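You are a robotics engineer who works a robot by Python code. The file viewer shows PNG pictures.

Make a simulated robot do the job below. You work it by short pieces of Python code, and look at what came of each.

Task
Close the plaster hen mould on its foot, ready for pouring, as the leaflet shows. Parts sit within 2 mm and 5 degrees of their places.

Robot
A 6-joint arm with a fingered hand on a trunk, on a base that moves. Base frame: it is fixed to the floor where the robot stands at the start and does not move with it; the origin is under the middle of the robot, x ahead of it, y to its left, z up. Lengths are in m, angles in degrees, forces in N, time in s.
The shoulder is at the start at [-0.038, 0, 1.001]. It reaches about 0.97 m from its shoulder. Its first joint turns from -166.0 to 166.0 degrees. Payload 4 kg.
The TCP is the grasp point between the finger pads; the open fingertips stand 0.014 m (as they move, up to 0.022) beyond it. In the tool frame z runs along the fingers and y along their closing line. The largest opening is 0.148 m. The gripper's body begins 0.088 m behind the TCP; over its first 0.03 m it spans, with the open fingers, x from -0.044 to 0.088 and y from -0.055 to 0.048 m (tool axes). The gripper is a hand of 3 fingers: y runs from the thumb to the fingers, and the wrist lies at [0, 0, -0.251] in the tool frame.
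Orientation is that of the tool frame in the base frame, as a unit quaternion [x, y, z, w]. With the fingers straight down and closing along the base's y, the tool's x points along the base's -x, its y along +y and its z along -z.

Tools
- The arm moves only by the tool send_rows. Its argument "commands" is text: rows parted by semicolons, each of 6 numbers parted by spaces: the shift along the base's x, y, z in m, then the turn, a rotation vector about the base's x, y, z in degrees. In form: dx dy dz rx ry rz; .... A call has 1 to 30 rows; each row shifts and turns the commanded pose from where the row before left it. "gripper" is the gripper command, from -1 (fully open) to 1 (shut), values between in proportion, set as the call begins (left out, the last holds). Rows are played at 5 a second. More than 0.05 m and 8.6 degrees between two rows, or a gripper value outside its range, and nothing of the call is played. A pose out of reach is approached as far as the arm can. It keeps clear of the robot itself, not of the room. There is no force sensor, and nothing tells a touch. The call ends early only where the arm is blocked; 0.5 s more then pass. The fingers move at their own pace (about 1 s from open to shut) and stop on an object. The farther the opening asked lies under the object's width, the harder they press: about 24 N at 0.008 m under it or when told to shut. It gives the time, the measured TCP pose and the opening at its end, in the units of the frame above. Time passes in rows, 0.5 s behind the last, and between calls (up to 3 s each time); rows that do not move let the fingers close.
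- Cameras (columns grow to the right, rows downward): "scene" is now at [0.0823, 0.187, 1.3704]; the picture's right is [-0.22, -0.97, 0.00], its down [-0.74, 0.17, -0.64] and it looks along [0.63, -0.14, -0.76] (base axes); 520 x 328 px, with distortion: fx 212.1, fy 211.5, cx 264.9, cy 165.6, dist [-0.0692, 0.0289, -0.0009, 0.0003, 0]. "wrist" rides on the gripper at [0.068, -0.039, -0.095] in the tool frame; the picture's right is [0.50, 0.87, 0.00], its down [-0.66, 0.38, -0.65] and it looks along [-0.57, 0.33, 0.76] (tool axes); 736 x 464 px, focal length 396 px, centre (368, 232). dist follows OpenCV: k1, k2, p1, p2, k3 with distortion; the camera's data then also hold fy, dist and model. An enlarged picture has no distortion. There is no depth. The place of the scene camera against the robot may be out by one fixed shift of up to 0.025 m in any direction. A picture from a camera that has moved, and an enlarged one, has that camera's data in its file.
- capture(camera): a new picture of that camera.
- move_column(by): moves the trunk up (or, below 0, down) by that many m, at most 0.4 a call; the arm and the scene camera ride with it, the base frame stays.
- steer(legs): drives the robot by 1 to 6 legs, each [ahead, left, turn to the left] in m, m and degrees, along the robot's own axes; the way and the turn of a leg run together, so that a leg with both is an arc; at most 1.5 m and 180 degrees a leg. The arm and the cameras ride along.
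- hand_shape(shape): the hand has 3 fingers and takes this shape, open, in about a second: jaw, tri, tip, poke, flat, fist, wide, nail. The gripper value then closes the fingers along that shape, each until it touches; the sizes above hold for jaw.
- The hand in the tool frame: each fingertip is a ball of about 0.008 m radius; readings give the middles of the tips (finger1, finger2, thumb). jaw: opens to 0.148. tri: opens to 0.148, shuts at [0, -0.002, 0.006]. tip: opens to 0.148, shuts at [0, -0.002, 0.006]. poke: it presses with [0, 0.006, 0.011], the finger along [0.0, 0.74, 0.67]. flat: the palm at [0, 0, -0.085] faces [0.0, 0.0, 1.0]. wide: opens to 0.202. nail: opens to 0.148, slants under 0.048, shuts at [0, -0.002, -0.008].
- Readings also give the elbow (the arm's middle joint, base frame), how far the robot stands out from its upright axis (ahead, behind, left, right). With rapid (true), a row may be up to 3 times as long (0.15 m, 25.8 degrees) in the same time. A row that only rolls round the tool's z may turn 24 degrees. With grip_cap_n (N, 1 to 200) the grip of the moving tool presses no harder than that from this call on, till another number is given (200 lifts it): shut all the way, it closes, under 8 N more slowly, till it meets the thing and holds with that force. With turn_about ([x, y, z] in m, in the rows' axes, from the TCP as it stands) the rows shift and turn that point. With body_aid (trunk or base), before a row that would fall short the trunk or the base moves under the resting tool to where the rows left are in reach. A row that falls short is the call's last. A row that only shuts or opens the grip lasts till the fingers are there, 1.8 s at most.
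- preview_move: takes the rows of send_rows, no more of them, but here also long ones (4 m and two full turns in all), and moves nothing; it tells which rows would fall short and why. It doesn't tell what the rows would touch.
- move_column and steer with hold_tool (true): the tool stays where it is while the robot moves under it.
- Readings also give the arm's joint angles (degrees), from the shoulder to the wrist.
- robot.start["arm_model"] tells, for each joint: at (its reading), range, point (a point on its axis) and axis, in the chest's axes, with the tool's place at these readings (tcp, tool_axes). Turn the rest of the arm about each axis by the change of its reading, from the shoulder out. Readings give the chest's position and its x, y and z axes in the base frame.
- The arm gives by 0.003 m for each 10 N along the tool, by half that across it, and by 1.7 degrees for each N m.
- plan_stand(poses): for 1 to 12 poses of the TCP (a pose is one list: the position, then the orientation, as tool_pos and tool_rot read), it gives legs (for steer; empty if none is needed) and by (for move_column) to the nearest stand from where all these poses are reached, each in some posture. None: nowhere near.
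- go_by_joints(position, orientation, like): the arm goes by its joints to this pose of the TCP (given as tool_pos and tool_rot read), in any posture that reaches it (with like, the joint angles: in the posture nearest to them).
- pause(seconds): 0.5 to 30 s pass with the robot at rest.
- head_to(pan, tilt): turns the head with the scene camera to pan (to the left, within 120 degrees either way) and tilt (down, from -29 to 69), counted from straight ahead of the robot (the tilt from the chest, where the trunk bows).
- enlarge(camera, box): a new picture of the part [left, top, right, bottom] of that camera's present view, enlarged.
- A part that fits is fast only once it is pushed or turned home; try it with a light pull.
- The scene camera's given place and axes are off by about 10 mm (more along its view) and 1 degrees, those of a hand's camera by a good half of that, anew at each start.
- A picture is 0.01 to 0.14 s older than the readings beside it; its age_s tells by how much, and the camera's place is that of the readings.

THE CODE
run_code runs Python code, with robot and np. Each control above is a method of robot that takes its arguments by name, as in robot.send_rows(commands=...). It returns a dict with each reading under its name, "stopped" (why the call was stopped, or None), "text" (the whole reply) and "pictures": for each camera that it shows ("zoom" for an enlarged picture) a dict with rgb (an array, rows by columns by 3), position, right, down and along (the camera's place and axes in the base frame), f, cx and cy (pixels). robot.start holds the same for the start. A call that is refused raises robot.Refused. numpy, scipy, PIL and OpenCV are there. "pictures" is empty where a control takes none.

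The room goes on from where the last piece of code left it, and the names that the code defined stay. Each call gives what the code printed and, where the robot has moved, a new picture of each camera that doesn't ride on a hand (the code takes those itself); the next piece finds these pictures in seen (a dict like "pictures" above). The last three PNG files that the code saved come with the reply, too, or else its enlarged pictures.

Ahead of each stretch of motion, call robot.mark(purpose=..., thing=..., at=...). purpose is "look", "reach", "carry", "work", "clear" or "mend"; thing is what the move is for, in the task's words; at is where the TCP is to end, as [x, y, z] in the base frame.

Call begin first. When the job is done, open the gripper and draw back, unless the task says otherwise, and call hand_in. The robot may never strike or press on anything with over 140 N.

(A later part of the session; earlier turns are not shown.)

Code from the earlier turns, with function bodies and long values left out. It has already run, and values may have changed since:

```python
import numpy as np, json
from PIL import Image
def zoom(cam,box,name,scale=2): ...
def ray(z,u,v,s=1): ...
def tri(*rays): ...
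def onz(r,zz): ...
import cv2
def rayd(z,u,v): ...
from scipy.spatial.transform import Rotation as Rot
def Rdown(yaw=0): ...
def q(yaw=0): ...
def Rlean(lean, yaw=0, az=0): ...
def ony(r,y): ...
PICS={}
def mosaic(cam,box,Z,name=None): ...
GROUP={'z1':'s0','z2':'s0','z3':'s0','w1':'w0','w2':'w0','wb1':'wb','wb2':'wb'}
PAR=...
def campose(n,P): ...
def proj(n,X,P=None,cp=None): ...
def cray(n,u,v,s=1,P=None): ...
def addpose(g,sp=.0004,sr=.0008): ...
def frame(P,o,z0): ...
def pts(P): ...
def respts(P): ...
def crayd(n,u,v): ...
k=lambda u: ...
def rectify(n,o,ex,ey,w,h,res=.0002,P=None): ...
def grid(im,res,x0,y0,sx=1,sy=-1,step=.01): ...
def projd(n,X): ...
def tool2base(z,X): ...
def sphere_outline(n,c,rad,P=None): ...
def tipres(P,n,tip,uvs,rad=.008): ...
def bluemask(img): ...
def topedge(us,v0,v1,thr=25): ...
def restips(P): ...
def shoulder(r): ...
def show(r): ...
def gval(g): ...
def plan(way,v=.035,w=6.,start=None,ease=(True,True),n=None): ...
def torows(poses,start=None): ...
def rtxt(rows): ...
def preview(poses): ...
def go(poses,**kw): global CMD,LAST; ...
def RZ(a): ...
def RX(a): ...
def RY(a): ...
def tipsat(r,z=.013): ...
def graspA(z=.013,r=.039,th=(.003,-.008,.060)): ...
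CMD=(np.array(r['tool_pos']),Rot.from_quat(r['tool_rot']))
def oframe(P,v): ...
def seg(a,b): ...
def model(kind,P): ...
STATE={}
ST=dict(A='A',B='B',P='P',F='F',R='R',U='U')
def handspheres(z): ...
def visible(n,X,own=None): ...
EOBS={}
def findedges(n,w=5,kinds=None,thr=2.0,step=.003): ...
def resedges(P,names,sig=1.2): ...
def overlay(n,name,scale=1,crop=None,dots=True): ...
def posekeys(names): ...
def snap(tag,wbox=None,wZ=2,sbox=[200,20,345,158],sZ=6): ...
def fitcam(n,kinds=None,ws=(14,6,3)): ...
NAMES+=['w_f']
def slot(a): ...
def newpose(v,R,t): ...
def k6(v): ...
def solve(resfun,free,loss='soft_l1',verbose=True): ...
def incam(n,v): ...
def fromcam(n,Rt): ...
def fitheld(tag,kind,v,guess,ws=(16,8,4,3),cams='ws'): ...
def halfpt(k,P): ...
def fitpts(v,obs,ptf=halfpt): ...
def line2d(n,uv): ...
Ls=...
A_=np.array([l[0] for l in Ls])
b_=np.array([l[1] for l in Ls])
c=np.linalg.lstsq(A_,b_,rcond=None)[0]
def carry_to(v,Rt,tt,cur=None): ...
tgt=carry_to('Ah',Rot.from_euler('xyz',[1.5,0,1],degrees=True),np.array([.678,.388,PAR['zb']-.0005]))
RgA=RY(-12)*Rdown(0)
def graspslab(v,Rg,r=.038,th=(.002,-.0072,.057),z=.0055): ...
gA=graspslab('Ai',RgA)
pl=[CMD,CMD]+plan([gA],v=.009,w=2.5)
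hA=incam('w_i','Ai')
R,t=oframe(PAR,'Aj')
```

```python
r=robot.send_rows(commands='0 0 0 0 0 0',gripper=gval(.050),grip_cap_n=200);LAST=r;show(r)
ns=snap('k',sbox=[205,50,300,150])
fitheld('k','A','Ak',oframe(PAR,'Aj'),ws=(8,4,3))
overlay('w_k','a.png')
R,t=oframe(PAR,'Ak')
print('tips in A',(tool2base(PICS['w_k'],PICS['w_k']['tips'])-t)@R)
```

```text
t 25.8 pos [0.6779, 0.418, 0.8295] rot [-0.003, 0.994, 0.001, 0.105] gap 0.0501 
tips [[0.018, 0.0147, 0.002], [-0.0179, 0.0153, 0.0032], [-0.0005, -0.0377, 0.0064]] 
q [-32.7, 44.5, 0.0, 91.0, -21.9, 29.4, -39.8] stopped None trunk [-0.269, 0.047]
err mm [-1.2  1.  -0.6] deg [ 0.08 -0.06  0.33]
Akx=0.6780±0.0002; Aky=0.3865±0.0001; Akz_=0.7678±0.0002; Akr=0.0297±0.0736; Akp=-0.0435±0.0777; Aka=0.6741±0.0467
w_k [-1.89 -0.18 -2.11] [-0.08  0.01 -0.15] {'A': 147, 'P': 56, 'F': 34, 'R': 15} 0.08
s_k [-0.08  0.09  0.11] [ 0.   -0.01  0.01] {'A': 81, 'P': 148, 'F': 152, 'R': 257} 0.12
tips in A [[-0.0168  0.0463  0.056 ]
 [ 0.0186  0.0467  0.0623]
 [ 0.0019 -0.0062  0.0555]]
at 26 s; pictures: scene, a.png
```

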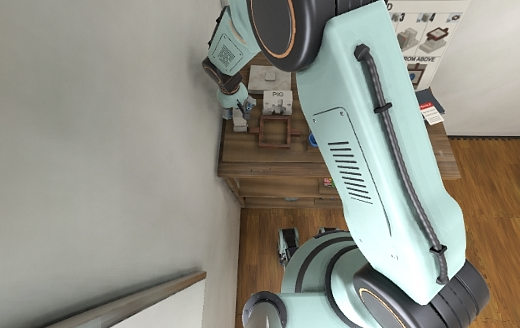

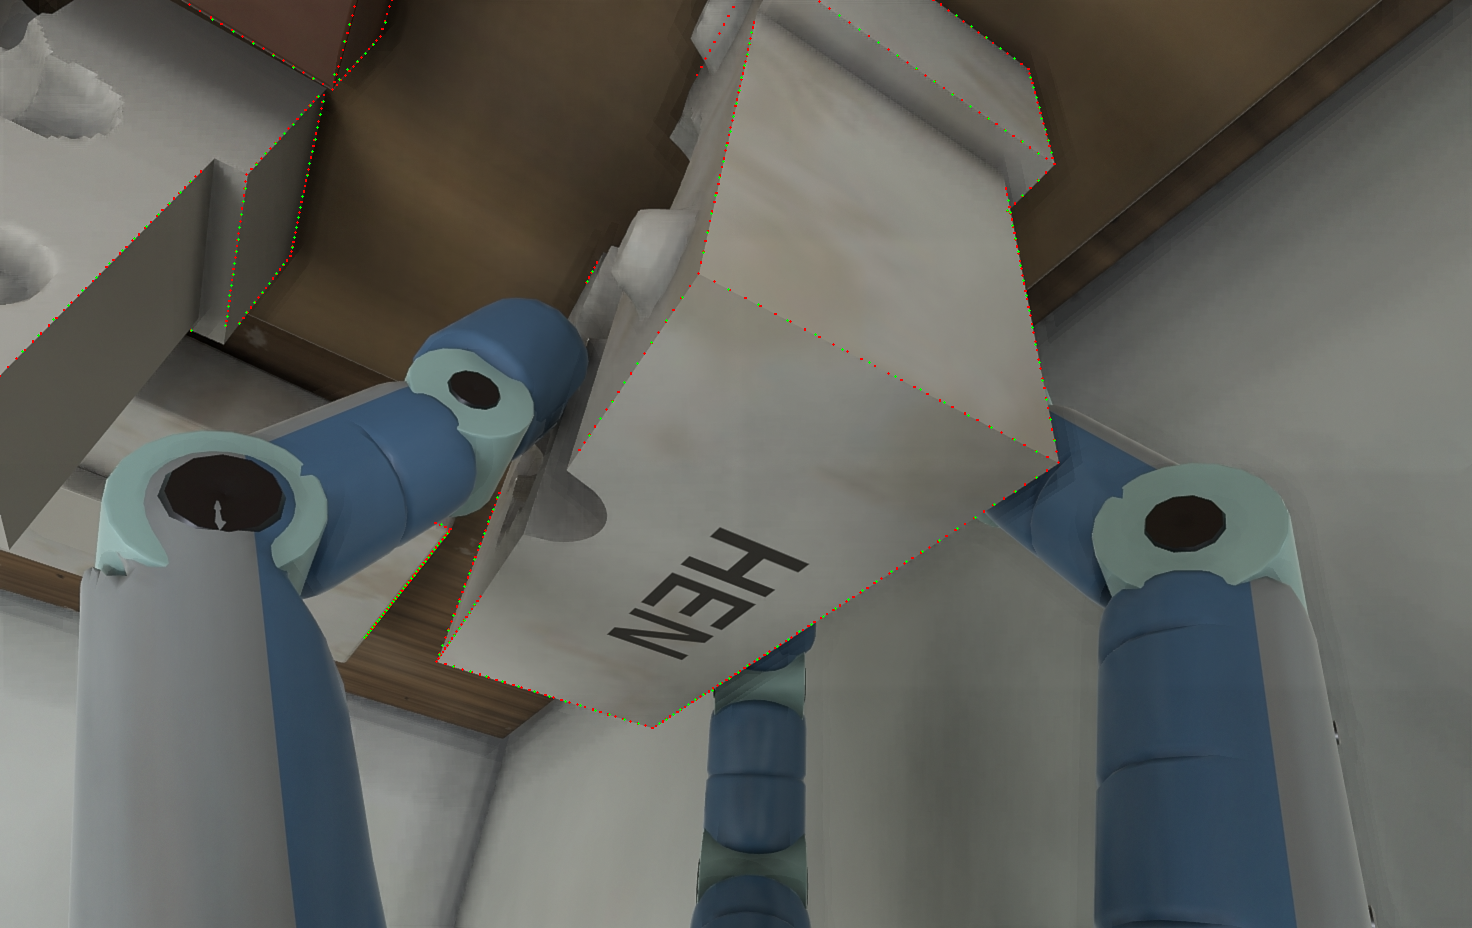

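```python
robot.mark(purpose='carry',thing='first hen half (with keys)',at=[float(x) for x in slot([0,.031,.062]).round(4)])
hA=incam('w_k','Ak')
p,R=CMD
r=go(plan([(p+[0,0,.012],R)],v=.005))
ns=snap('l',sbox=[205,50,300,150])
fitheld('l','A','Al',fromcam('w_l',hA),ws=(24,16,8,4,3))
overlay('w_l','a.png')
R,t=oframe(PAR,'Al')
print('tips in A',(tool2base(PICS['w_l'],PICS['w_l']['tips'])-t)@R)
print('bottom corners',np.array([R@halfpt(k,PAR)+t for k in('bfn','bff','bbn','bbf')]),PAR['zb'])
```

```text
t 27.3 pos [0.6796, 0.4171, 0.8414] rot [-0.003, 0.994, 0.001, 0.105] gap 0.0518 
tips [[0.0258, 0.0155, 0.0049], [-0.0251, 0.0157, 0.0046], [-0.0002, -0.0367, 0.006]] 
q [-32.7, 43.0, 0.0, 91.4, -21.2, 30.3, -40.6] stopped None trunk [-0.269, 0.047]
err mm [ 0.5  0.1 -0.7] deg [ 0.08 -0.06  0.33]
Alx=0.6791±0.0002; Aly=0.3864±0.0001; Alz_=0.7786±0.0002; Alr=0.7050±0.0688; Alp=-0.7686±0.0757; Ala=0.3069±0.0459
w_l [-0.78  1.28 -0.99] [ 0.05 -0.03 -0.06] {'A': 137, 'P': 72, 'F': 37, 'R': 10} 0.07
s_l [-0.11  0.05  0.02] [-0.01 -0.01  0.01] {'A': 82, 'P': 148, 'F': 169, 'R': 250} 0.12
tips in A [[-0.0229  0.0468  0.0524]
 [ 0.027   0.0472  0.0626]
 [ 0.0029 -0.0053  0.0569]]
bottom corners [[0.6241 0.3861 0.7779]
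 [0.7341 0.3867 0.7793]
 [0.6238 0.4332 0.7785]
 [0.7339 0.4337 0.7799]] 0.7677779838126122
at 27 s; pictures: scene, a.png
```

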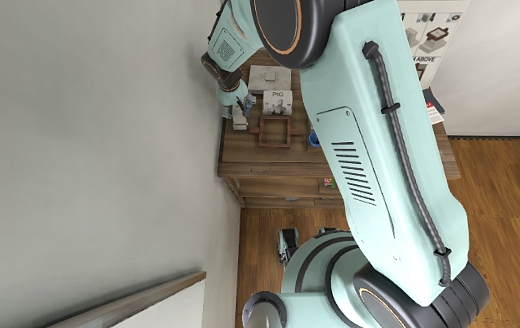

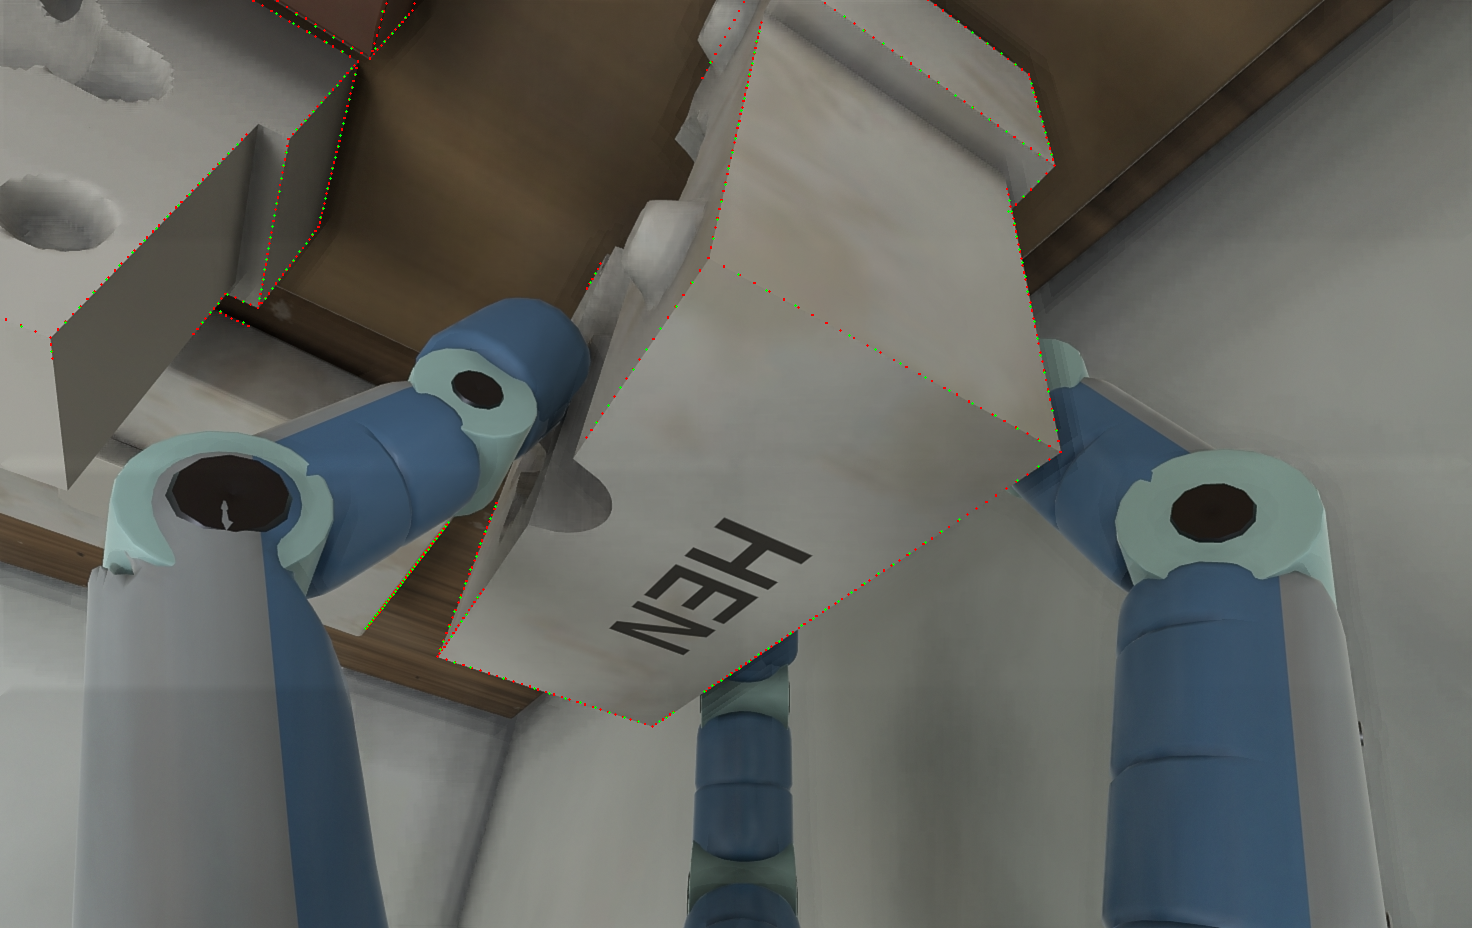

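```python
hA=incam('w_l','Al')
RF=RZ(PAR['Fa'])
way=[carry_to('Al',RZ(-.5),np.array([.695,.385,.803])),carry_to('Al',RZ(-3),np.array([.80,.362,.808])),carry_to('Al',RF,slot([0,.026,.016])),carry_to('Al',RF,slot([0,.0245,.006]))]
pl=plan(way,v=.02,w=2)
_=preview(pl)
r=go(pl)
ns=snap('m',sbox=[228,40,314,125])
fitheld('m','A','Am',fromcam('w_m',hA),ws=(24,16,8,4,3))
overlay('w_m','a.png');overlay('s_m','b.png',2)
def infoot(v):
    R,t=oframe(PAR,v);Rf=RZ(PAR['Fa']);print(v,'in foot mm',(Rf.inv().apply(t-slot([0,0,0]))*1000).round(2),'deg',(Rf.inv()*Rot.from_matrix(R)).as_euler('xyz',degrees=True).round(2))
infoot('Am')
R,t=oframe(PAR,'Am')
print('tips in A',(tool2base(PICS['w_m'],PICS['w_m']['tips'])-t)@R)
```

```text
14 rows, max 0.0235 0.6 every row is in reach
t 30.6 pos [0.8667, 0.3504, 0.8531] rot [0.043, 0.994, -0.009, 0.097] gap 0.0529 
tips [[0.0247, 0.0162, 0.005], [-0.0253, 0.0147, 0.005], [-0.0002, -0.0367, 0.006]] 
q [-20.2, 65.2, 0.0, 39.4, -9.3, 58.2, -61.1] stopped None trunk [-0.269, 0.047]
err mm [-0.2 -0.7 -0.7] deg [ 0.17  0.05 -0.01]
Amx=0.8637±0.0001; Amy=0.3193±0.0001; Amz_=0.7907±0.0002; Amr=-0.1667±0.1001; Amp=-0.0544±0.0753; Ama=-5.0334±0.0552
w_m [-0.95 -0.38 -1.09] [-0.21 -0.03 -0.02] {'A': 141, 'F': 68} 0.06
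s_m [-0.42  0.05  0.32] [-0.01 -0.    0.02] {'A': 100, 'B': 7, 'P': 148, 'F': 130, 'R': 95} 0.14
Am in foot mm [ 0.45 23.94  6.03] deg [-0.17 -0.05 -0.33]
tips in A [[-0.0229  0.0472  0.0527]
 [ 0.0261  0.0458  0.0623]
 [ 0.0017 -0.0057  0.0569]]
at 31 s; pictures: scene, a.png, b.png
```

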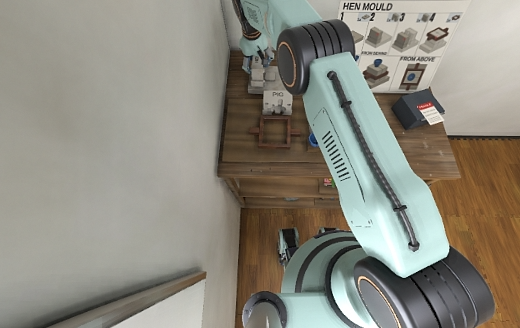

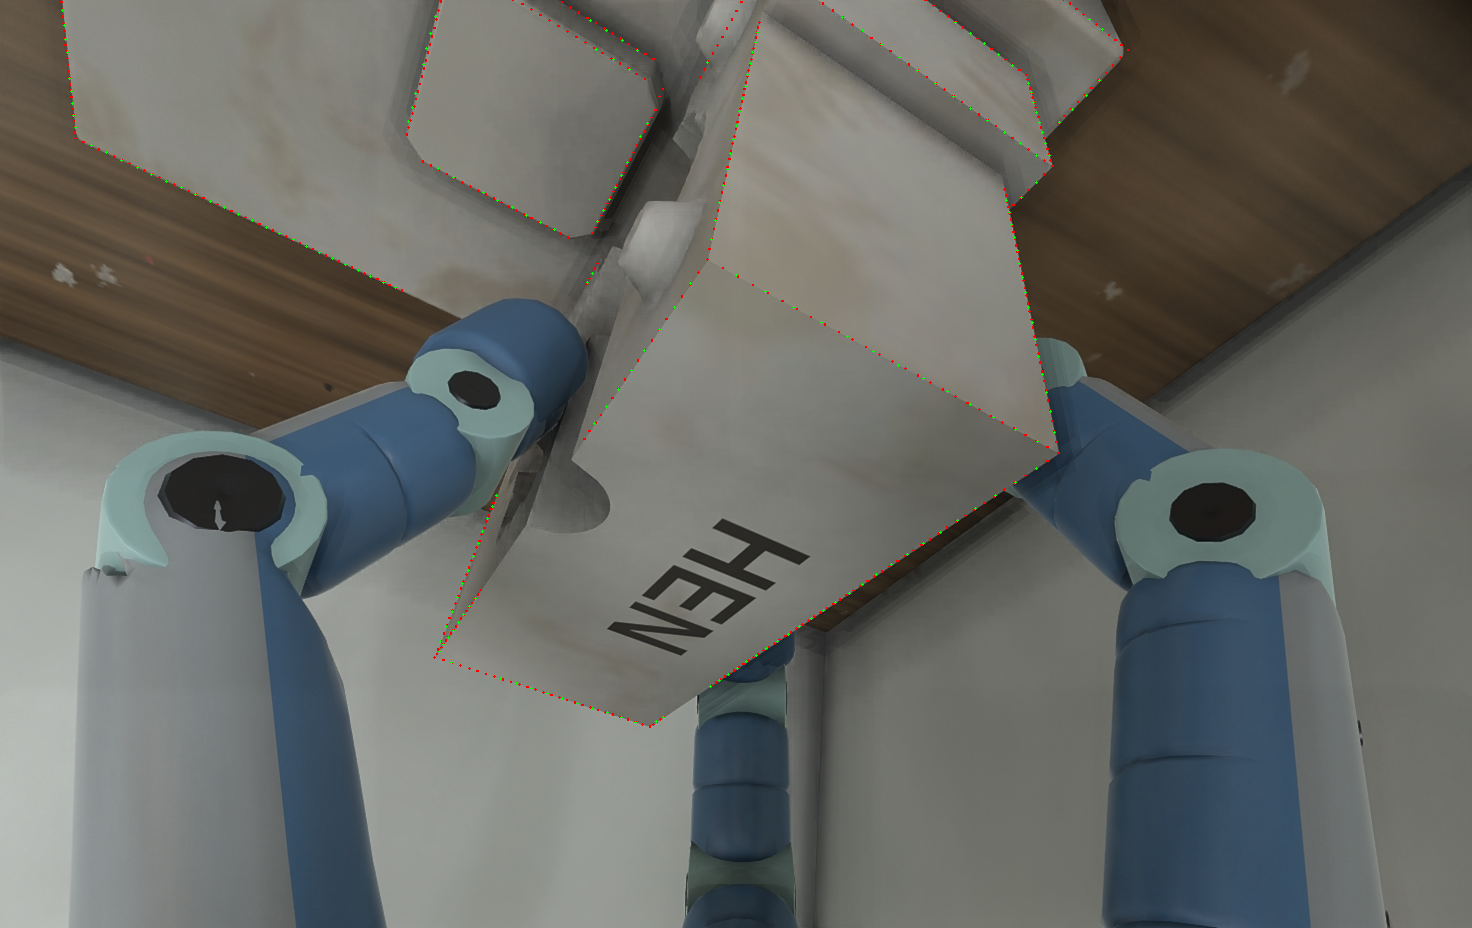

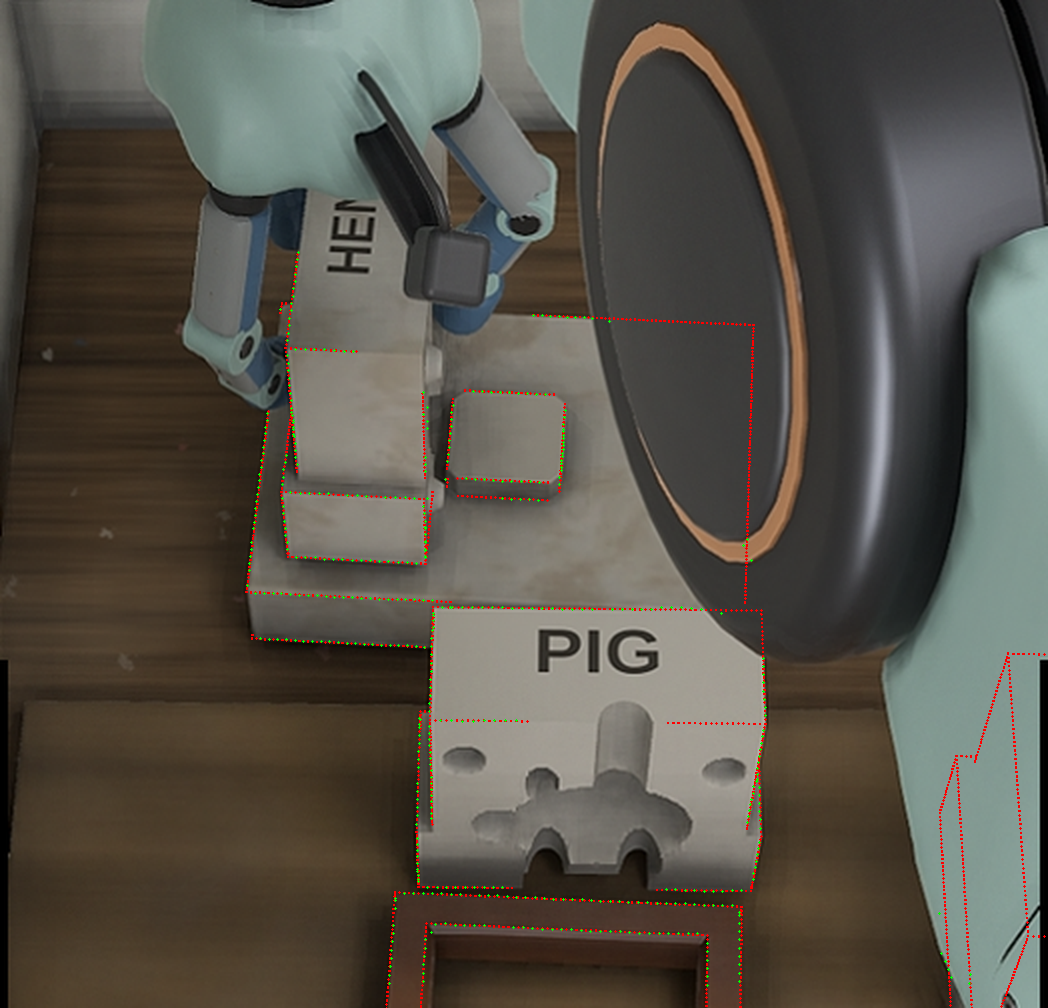

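```python
NAMES+=['w_m','s_m']
for n in('s_m',): EOBS[n].pop('B',None);EOBS[n].pop('R',None)
s=solve(lambda P:resedges(P,['w_c','s_c','w_d','s_d','s_e','w_m','s_m','z2','s1','s3']),['Fx','Fy','Fa','Fz','Fl','Fw','Kl','Kw','Kh','Kx','Ky']+k6('Am')+posekeys(['w_m','s_m']),loss='cauchy')
infoot('Am')
RF=RZ(PAR['Fa']);kx=PAR['Kx']/2
hA=incam('w_m','Am')
way=[carry_to('Am',RF,slot([kx,.0225,.0006])),carry_to('Am',RF,slot([kx,.012,.0003])),carry_to('Am',RF,slot([kx,.0,.0001]))]
robot.mark(purpose='carry',thing='first hen half (with keys)',at=[float(x) for x in way[-1][0].round(4)])
r=go(plan(way,v=.004,w=1))
ns=snap('n',sbox=[228,40,314,125])
ST.pop('B');ST.pop('U')
for n in ns: STATE[n].pop('B');STATE[n].pop('U')
fitheld('n','A','An',fromcam('w_n',hA),ws=(16,8,4,3))
overlay('w_n','a.png');overlay('s_n','b.png',2)
infoot('An')
```

```text
Fx=0.8614±0.0001; Fy=0.2955±0.0000; Fa=-4.7157±0.0269; Fz=0.7846±0.0001; Fl=0.1301±0.0001; Fw=0.1698±0.0001; Kl=0.0390±0.0001; Kw=0.0392±0.0001; Kh=0.0085±0.0001; Kx=0.0004±0.0001; Ky=-0.0001±0.0001; Amx=0.8637±0.0001; Amy=0.3192±0.0001; Amz_=0.7907±0.0002; Amr=-0.1117±0.0976; Amp=-0.0576±0.0775; Ama=-5.0217±0.0581
Am in foot mm [ 0.41 23.83  6.1 ] deg [-0.11 -0.06 -0.31]
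t 33.1 pos [0.8629, 0.3266, 0.8483] rot [0.043, 0.994, -0.009, 0.097] gap 0.0521 
tips [[0.024, 0.0169, 0.005], [-0.0236, 0.0174, 0.0041], [-0.0002, -0.0367, 0.006]] 
q [-18.5, 62.8, 0.0, 45.4, -9.1, 54.5, -62.4] stopped None trunk [-0.269, 0.047]
err mm [-1.7 -0.6  0.4] deg [ 0.05  0.   -0.32]
Anx=0.8609±0.0001; Any=0.2964±0.0001; Anz_=0.7859±0.0001; Anr=-0.0329±0.0891; Anp=0.0070±0.0675; Ana=-4.8185±0.0480
w_n [-0.94  0.57 -0.58] [-0.07  0.01 -0.  ] {'A': 144, 'F': 75} 0.06
s_n [-0.31  0.02  0.22] [-0.   -0.    0.01] {'A': 99, 'P': 161, 'F': 126, 'R': 98} 0.1
An in foot mm [-0.47  0.82  1.32] deg [-0.03  0.01 -0.1 ]
at 33 s; pictures: scene, a.png, b.png
```

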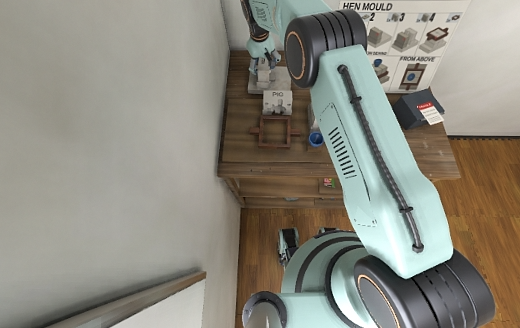

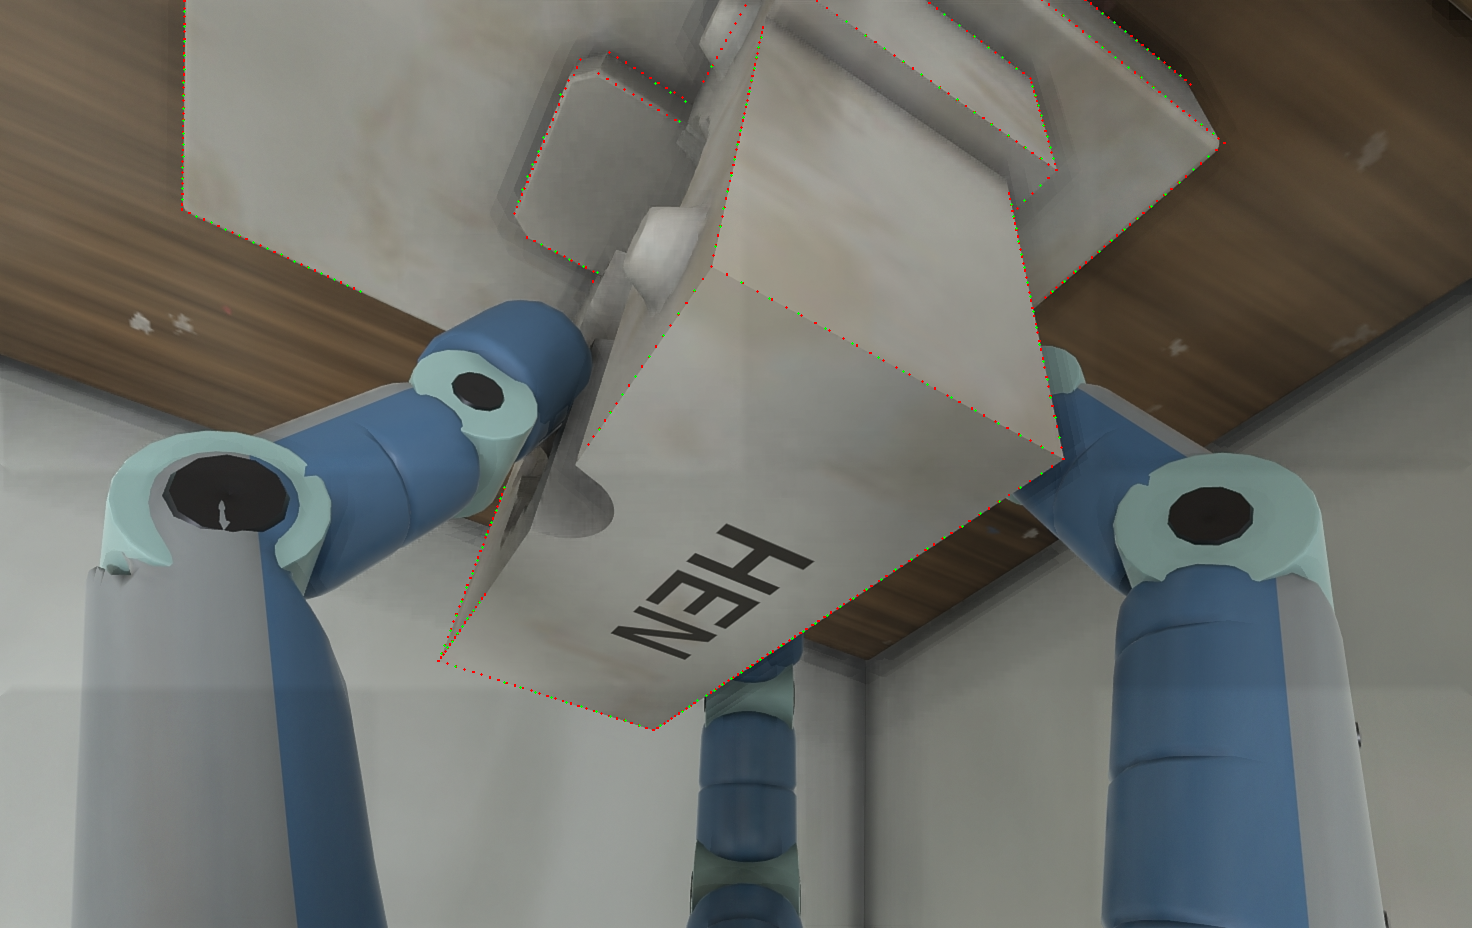

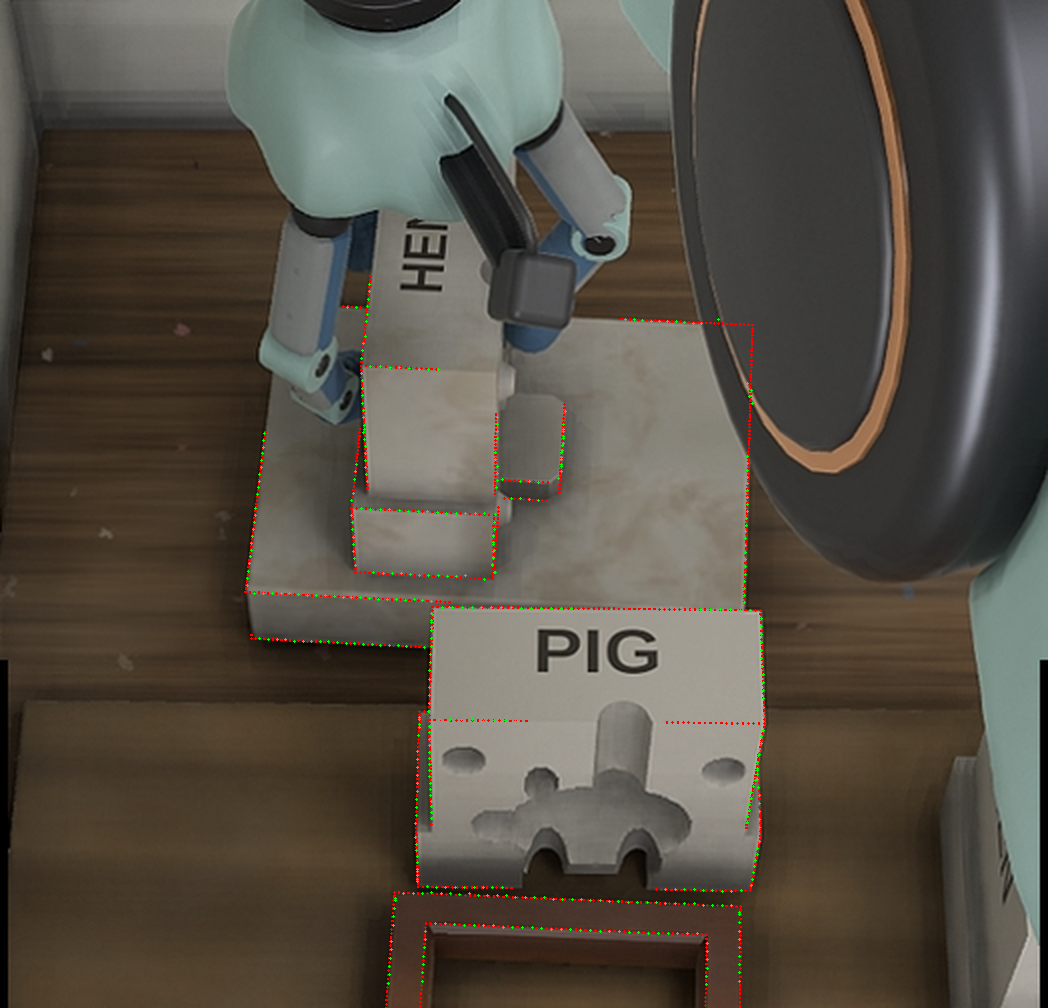

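```python
def hp(im,s1=2,s2=15):
    g=im.astype(np.float32);g=g[...,0]-g[...,2]*0.8
    return cv2.GaussianBlur(g,(0,0),s1)-cv2.GaussianBlur(g,(0,0),s2)
ex=RF.apply([1,0,0]);ey=RF.apply([0,1,0])
for a,b in(('w_m','w_d'),('w_n','w_d'),('w_n','w_c'),('w_n','s_e'),('w_d','s_e'),('w_c','s_c')):
    sc_=[];zs=np.arange(-.002,.0041,.0005)
    for dz in zs:
        o=slot([0.0,-.078,dz]);I=[hp(rectify(n,o,ex,ey,.056,.05,.00025))[8:-8,8:-8] for n in(a,b)]
        sc_.append((I[0]*I[1]).sum()/np.sqrt((I[0]**2).sum()*(I[1]**2).sum()))
    print(a,b,zs[np.argmax(sc_)].round(4),np.round(sc_,2))
m=mosaic('wrist',[330,0,620,130],4,'w_n2');GROUP['w_n2']='w_n';STATE['w_n2']=STATE['w_n'];Image.fromarray(m['rgb']).save('a.png')
Image.fromarray(PICS['s_n']['rgb'][200:330,110:300]).resize((1140,780),Image.LANCZOS).save('b.png')
```

```text
w_m w_d 0.0015 [0.03 0.05 0.07 0.09 0.11 0.13 0.13 0.14 0.12 0.1  0.08 0.07 0.07]
w_n w_d 0.0015 [0.02 0.06 0.1  0.14 0.19 0.24 0.27 0.28 0.28 0.26 0.23 0.18 0.14]
w_n w_c 0.0015 [0.06 0.09 0.12 0.16 0.21 0.24 0.27 0.28 0.27 0.25 0.21 0.17 0.13]
w_n s_e 0.004 [0.2  0.21 0.22 0.23 0.24 0.25 0.26 0.27 0.29 0.3  0.31 0.31 0.32]
w_d s_e 0.001 [0.42 0.5  0.57 0.63 0.67 0.7  0.72 0.71 0.69 0.65 0.61 0.55 0.49]
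w_c s_c 0.001 [0.4  0.48 0.55 0.61 0.65 0.68 0.69 0.68 0.65 0.6  0.54 0.46 0.39]
at 33 s; pictures: a.png, b.png
```

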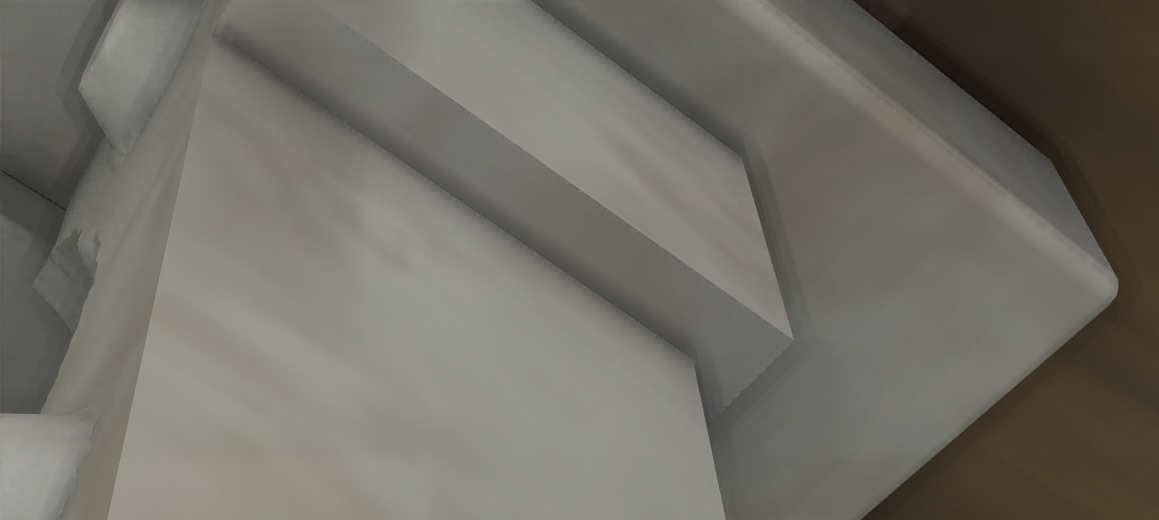

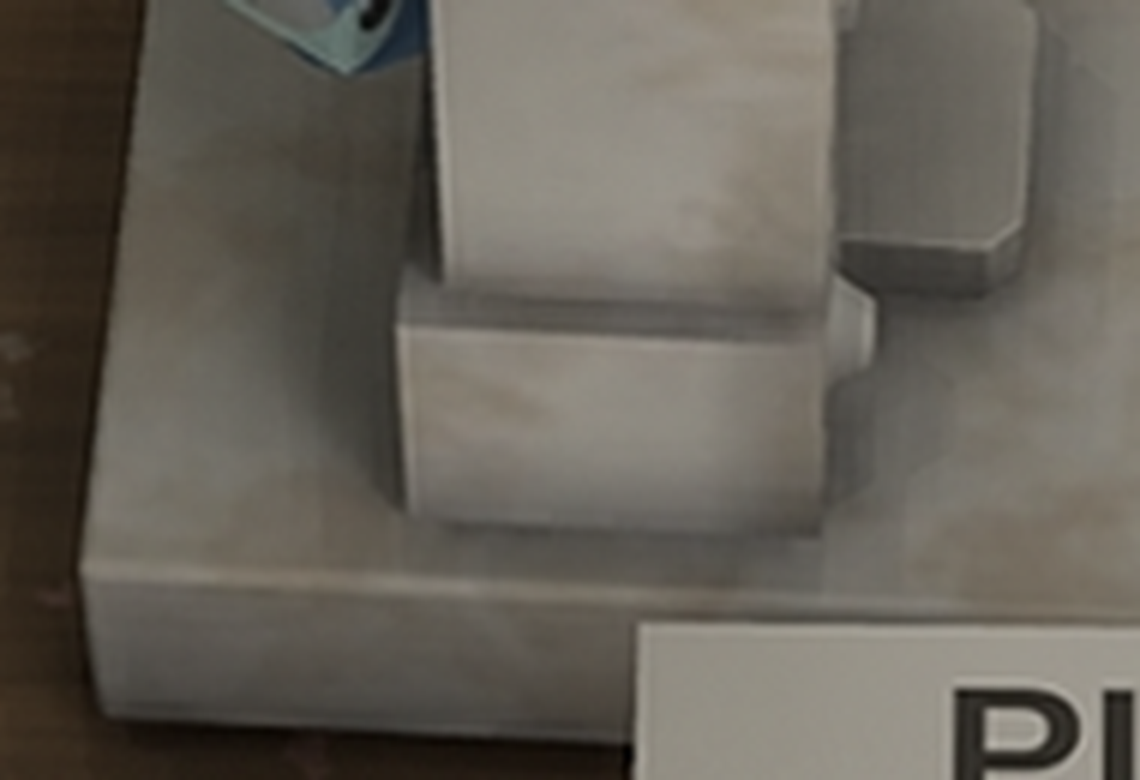

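```python
ZF=.7859
def slot(a): return RZ(PAR['Fa']).apply(np.array(a,float)+[PAR['Kx'],PAR['Ky'],0])+np.array([PAR['Fx'],PAR['Fy'],ZF])
infoot('An')
hA=incam('w_n','An')
p,R=CMD
r=go(plan([(p+RF.apply([.0011,-.0012,.0005]),R)],n=2))
ns=snap('o',sbox=[228,40,314,125])
fitheld('o','A','Ao',fromcam('w_o',hA),ws=(8,4,3))
infoot('Ao')
```

```text
An in foot mm [-0.84  0.9   0.  ] deg [-0.03  0.01 -0.1 ]
t 33.9 pos [0.8656, 0.326, 0.8496] rot [0.043, 0.994, -0.009, 0.097] gap 0.0509 
tips [[0.024, 0.0169, 0.005], [-0.0233, 0.0178, 0.0042], [-0.0004, -0.0365, 0.006]] 
q [-18.3, 62.8, 0.0, 45.2, -9.0, 54.7, -62.6] stopped None trunk [-0.269, 0.047]
err mm [0.  0.1 1.2] deg [ 0.05  0.   -0.32]
Aox=0.8617±0.0001; Aoy=0.2962±0.0001; Aoz_=0.7859±0.0001; Aor=-0.0268±0.0859; Aop=-0.0248±0.0667; Aoa=-4.8521±0.0493
w_o [ 0.26  1.18 -0.81] [-0.02 -0.01  0.01] {'A': 141, 'F': 76} 0.07
s_o [-0.37  0.05  0.33] [-0.01 -0.    0.01] {'A': 103, 'P': 162, 'F': 132, 'R': 97} 0.11
Ao in foot mm [-0.05  0.76 -0.02] deg [-0.03 -0.02 -0.14]
at 34 s; pictures: scene, 252_zoom.png, 253_zoom.png, 254_zoom.png
```

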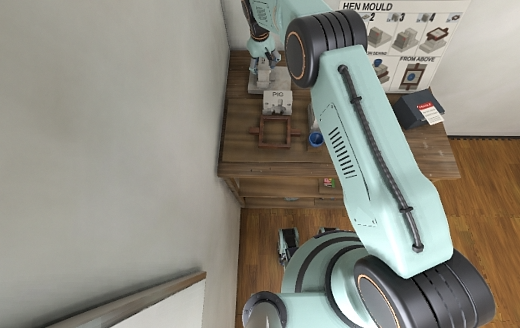

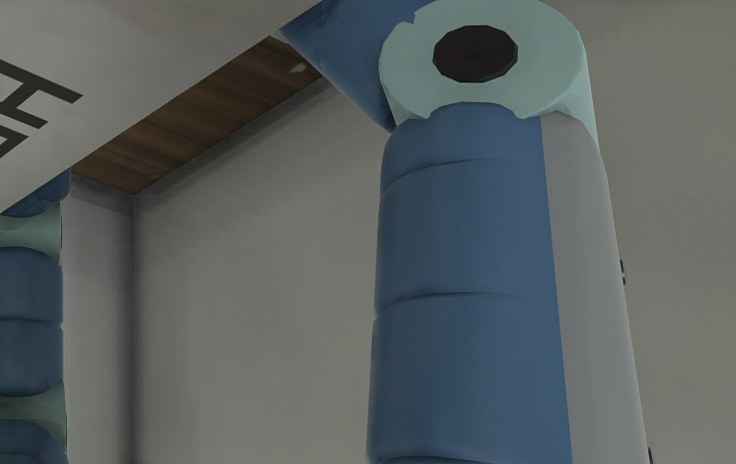

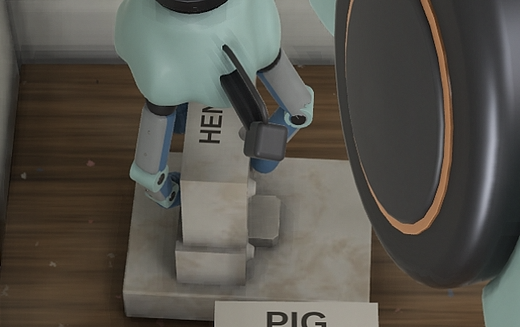

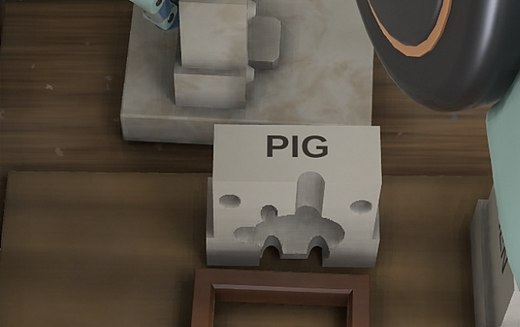

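```python
def truetool(n):
    z=PICS[n];o,R=campose(n,PAR)[:2]
    Rn=R@Rot.from_rotvec([PAR['wrx'],PAR['wry'],PAR['wrz']]).as_matrix().T
    on=o-Rn@np.array([PAR['wtx'],PAR['wty'],PAR['wtz']])
    Rt=Rot.from_matrix(Rn)*Rot.from_euler('ZXZ',[-119.95,40.82,180],degrees=True).inv()
    return on-Rt.apply([.0672,-.0388,-.0949]),Rt
for n,v in(('w_k','Ak'),('w_l','Al'),('w_m','Am'),('w_n','An'),('w_o','Ao')):
    p,R=truetool(n);c=PICS[n]['cmd'];Ro,t=oframe(PAR,v)
    print(n,'tool-cmd mm',(RF.inv().apply(p-c[0])*1000).round(2),np.degrees((R*c[1].inv()).as_rotvec()).round(2),'tcp in A',((p-t)@Ro*1000).round(2))
```

```text
w_k tool-cmd mm [-0.98  1.13 -1.27] [-0.01 -0.04  0.27] tcp in A [ 0.65 31.7  61.02]
w_l tool-cmd mm [-0.48 -0.08 -1.1 ] [0.04 0.03 0.28] tcp in A [ 0.54 31.31 62.05]
w_m tool-cmd mm [-0.09 -0.24 -1.26] [ 0.12 -0.01  0.16] tcp in A [ 0.34 31.61 61.95]
w_n tool-cmd mm [-0.66 -0.15 -0.52] [-0.05 -0.03 -0.14] tcp in A [ 0.37 30.86 61.48]
w_o tool-cmd mm [-0.85  0.26 -0.53] [-0.07 -0.05 -0.17] tcp in A [ 0.5  30.21 61.98]
at 34 s; pictures: none, as the robot has not moved
```

```python
RgB=RY(5)*Rdown(0)
PAR['Bz_']=PAR['zb'];gB=graspslab('B',RgB,th=(-.002,-.0072,.057));PAR.pop('Bz_');print(gB[0])
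p,R=CMD
robot.mark(purpose='clear',thing='first hen half (with keys)',at=[float(x) for x in (p+[0,0,.06]).round(4)])
p1_=p+RF.apply([0,.002,0])
full=[(p+RF.apply([0,.001,0]),R),(p1_,R)]+plan([(p1_+[-.003,0,.03],R),(p1_+[-.02,-.008,.062],R),(np.array([.76,.23,.925]),RY(-3)*Rdown(-3)),(gB[0]+[.004,.004,.075],gB[1]),(gB[0]+[0,.001,.05],gB[1])],v=.03,start=(p1_,R))
_=preview(full)
r=go(full[:6],gripper=gval(.084)) if False else None
for a,b in full: print(a.round(3),end=' ')
```

```text
tips in frame [[-0.0348  0.0498  0.0599]
 [ 0.0308  0.0498  0.0541]
 [-0.002  -0.0072  0.057 ]]
[0.6638 0.1391 0.8303]
16 rows, max 0.0345 1.9 every row is in reach
[0.866 0.327 0.848] [0.866 0.328 0.848] [0.865 0.328 0.859] [0.863 0.328 0.88 ] [0.85  0.322 0.907] [0.833 0.311 0.915] [0.814 0.291 0.92 ] [0.794 0.268 0.923] [0.773 0.243 0.925] [0.752 0.222 0.925] [0.728 0.199 0.923] [0.703 0.175 0.92 ] [0.682 0.155 0.914] [0.669 0.144 0.906] [0.665 0.141 0.89 ] [0.664 0.14  0.88 ]
at 34 s; pictures: scene
```

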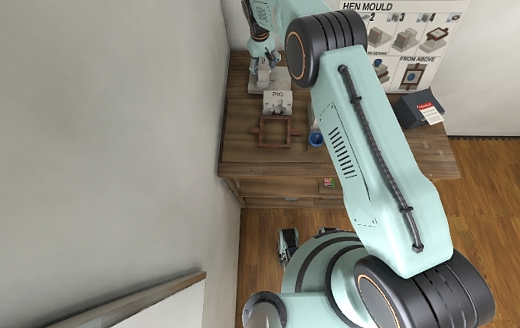

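```python
up=[(p+RF.apply([0,.001,0]),R),(p1_,R)]+plan([(p1_+[0,0,.035],R),(p1_+[-.010,-.002,.062],R)],v=.025,start=(p1_,R),ease=(True,False))
rest=plan([(np.array([.76,.23,.925]),RY(-3)*Rdown(-3)),(gB[0]+[.006,.006,.08],gB[1]),(gB[0]+[0,.001,.045],gB[1]),(gB[0]+[0,.001,0],gB[1])],v=.028,start=up[-1],ease=(False,True))
full=up+rest
for a,b in full: print(a.round(3),end=' ')
robot.mark(purpose='reach',thing='second hen half (with sockets)',at=[float(x) for x in gB[0].round(4)])
r=go(full,gripper=gval(.084))
ST.update(A='Ao',B='B',U='U')
ns=snap('p',sbox=[228,55,350,160])
fitcam('w_p',ws=(14,6,3))
overlay('w_p','a.png');overlay('s_p','b.png',2)
R,t=oframe(PAR,'B');pt,Rt=truetool('w_p')
print('tips in B',(Rt.apply(PICS['w_p']['tips'])+pt-t)@R)
```

```text
[0.866 0.327 0.848] [0.866 0.328 0.848] [0.866 0.328 0.856] [0.866 0.328 0.871] [0.865 0.328 0.891] [0.856 0.326 0.91 ] [0.837 0.307 0.916] [0.819 0.289 0.92 ] [0.801 0.27  0.923] [0.782 0.252 0.924] [0.763 0.233 0.925] [0.743 0.214 0.925] [0.72  0.192 0.923] [0.698 0.171 0.92 ] [0.68  0.154 0.916] [0.669 0.145 0.91 ] [0.664 0.14  0.884] [0.664 0.14  0.857] [0.664 0.14  0.838] [0.664 0.14  0.83 ] t 38.3 pos [0.6629, 0.1396, 0.8298] rot [0.019, 0.999, 0.001, -0.043] gap 0.0835 
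tips [[0.0434, 0.0256, 0.006], [-0.0431, 0.0241, 0.0057], [0.0005, -0.0501, 0.0067]] 
q [-2.6, 39.6, 0.0, 98.3, 0.1, 39.1, -85.2] stopped None trunk [-0.269, 0.047]
err mm [-0.9 -0.5 -0.5] deg [ 0.02 -0.07  0.09]
w_p [-0.47 -0.65  0.82] [-0.1   0.04  0.07] {'A': 4, 'P': 98, 'F': 72, 'R': 66, 'B': 183, 'U': 5} 0.1
tips in B [[-0.0456  0.0579  0.0593]
 [ 0.0406  0.0566  0.0522]
 [-0.0028 -0.0177  0.0549]]
at 38 s; pictures: scene, a.png, b.png
```

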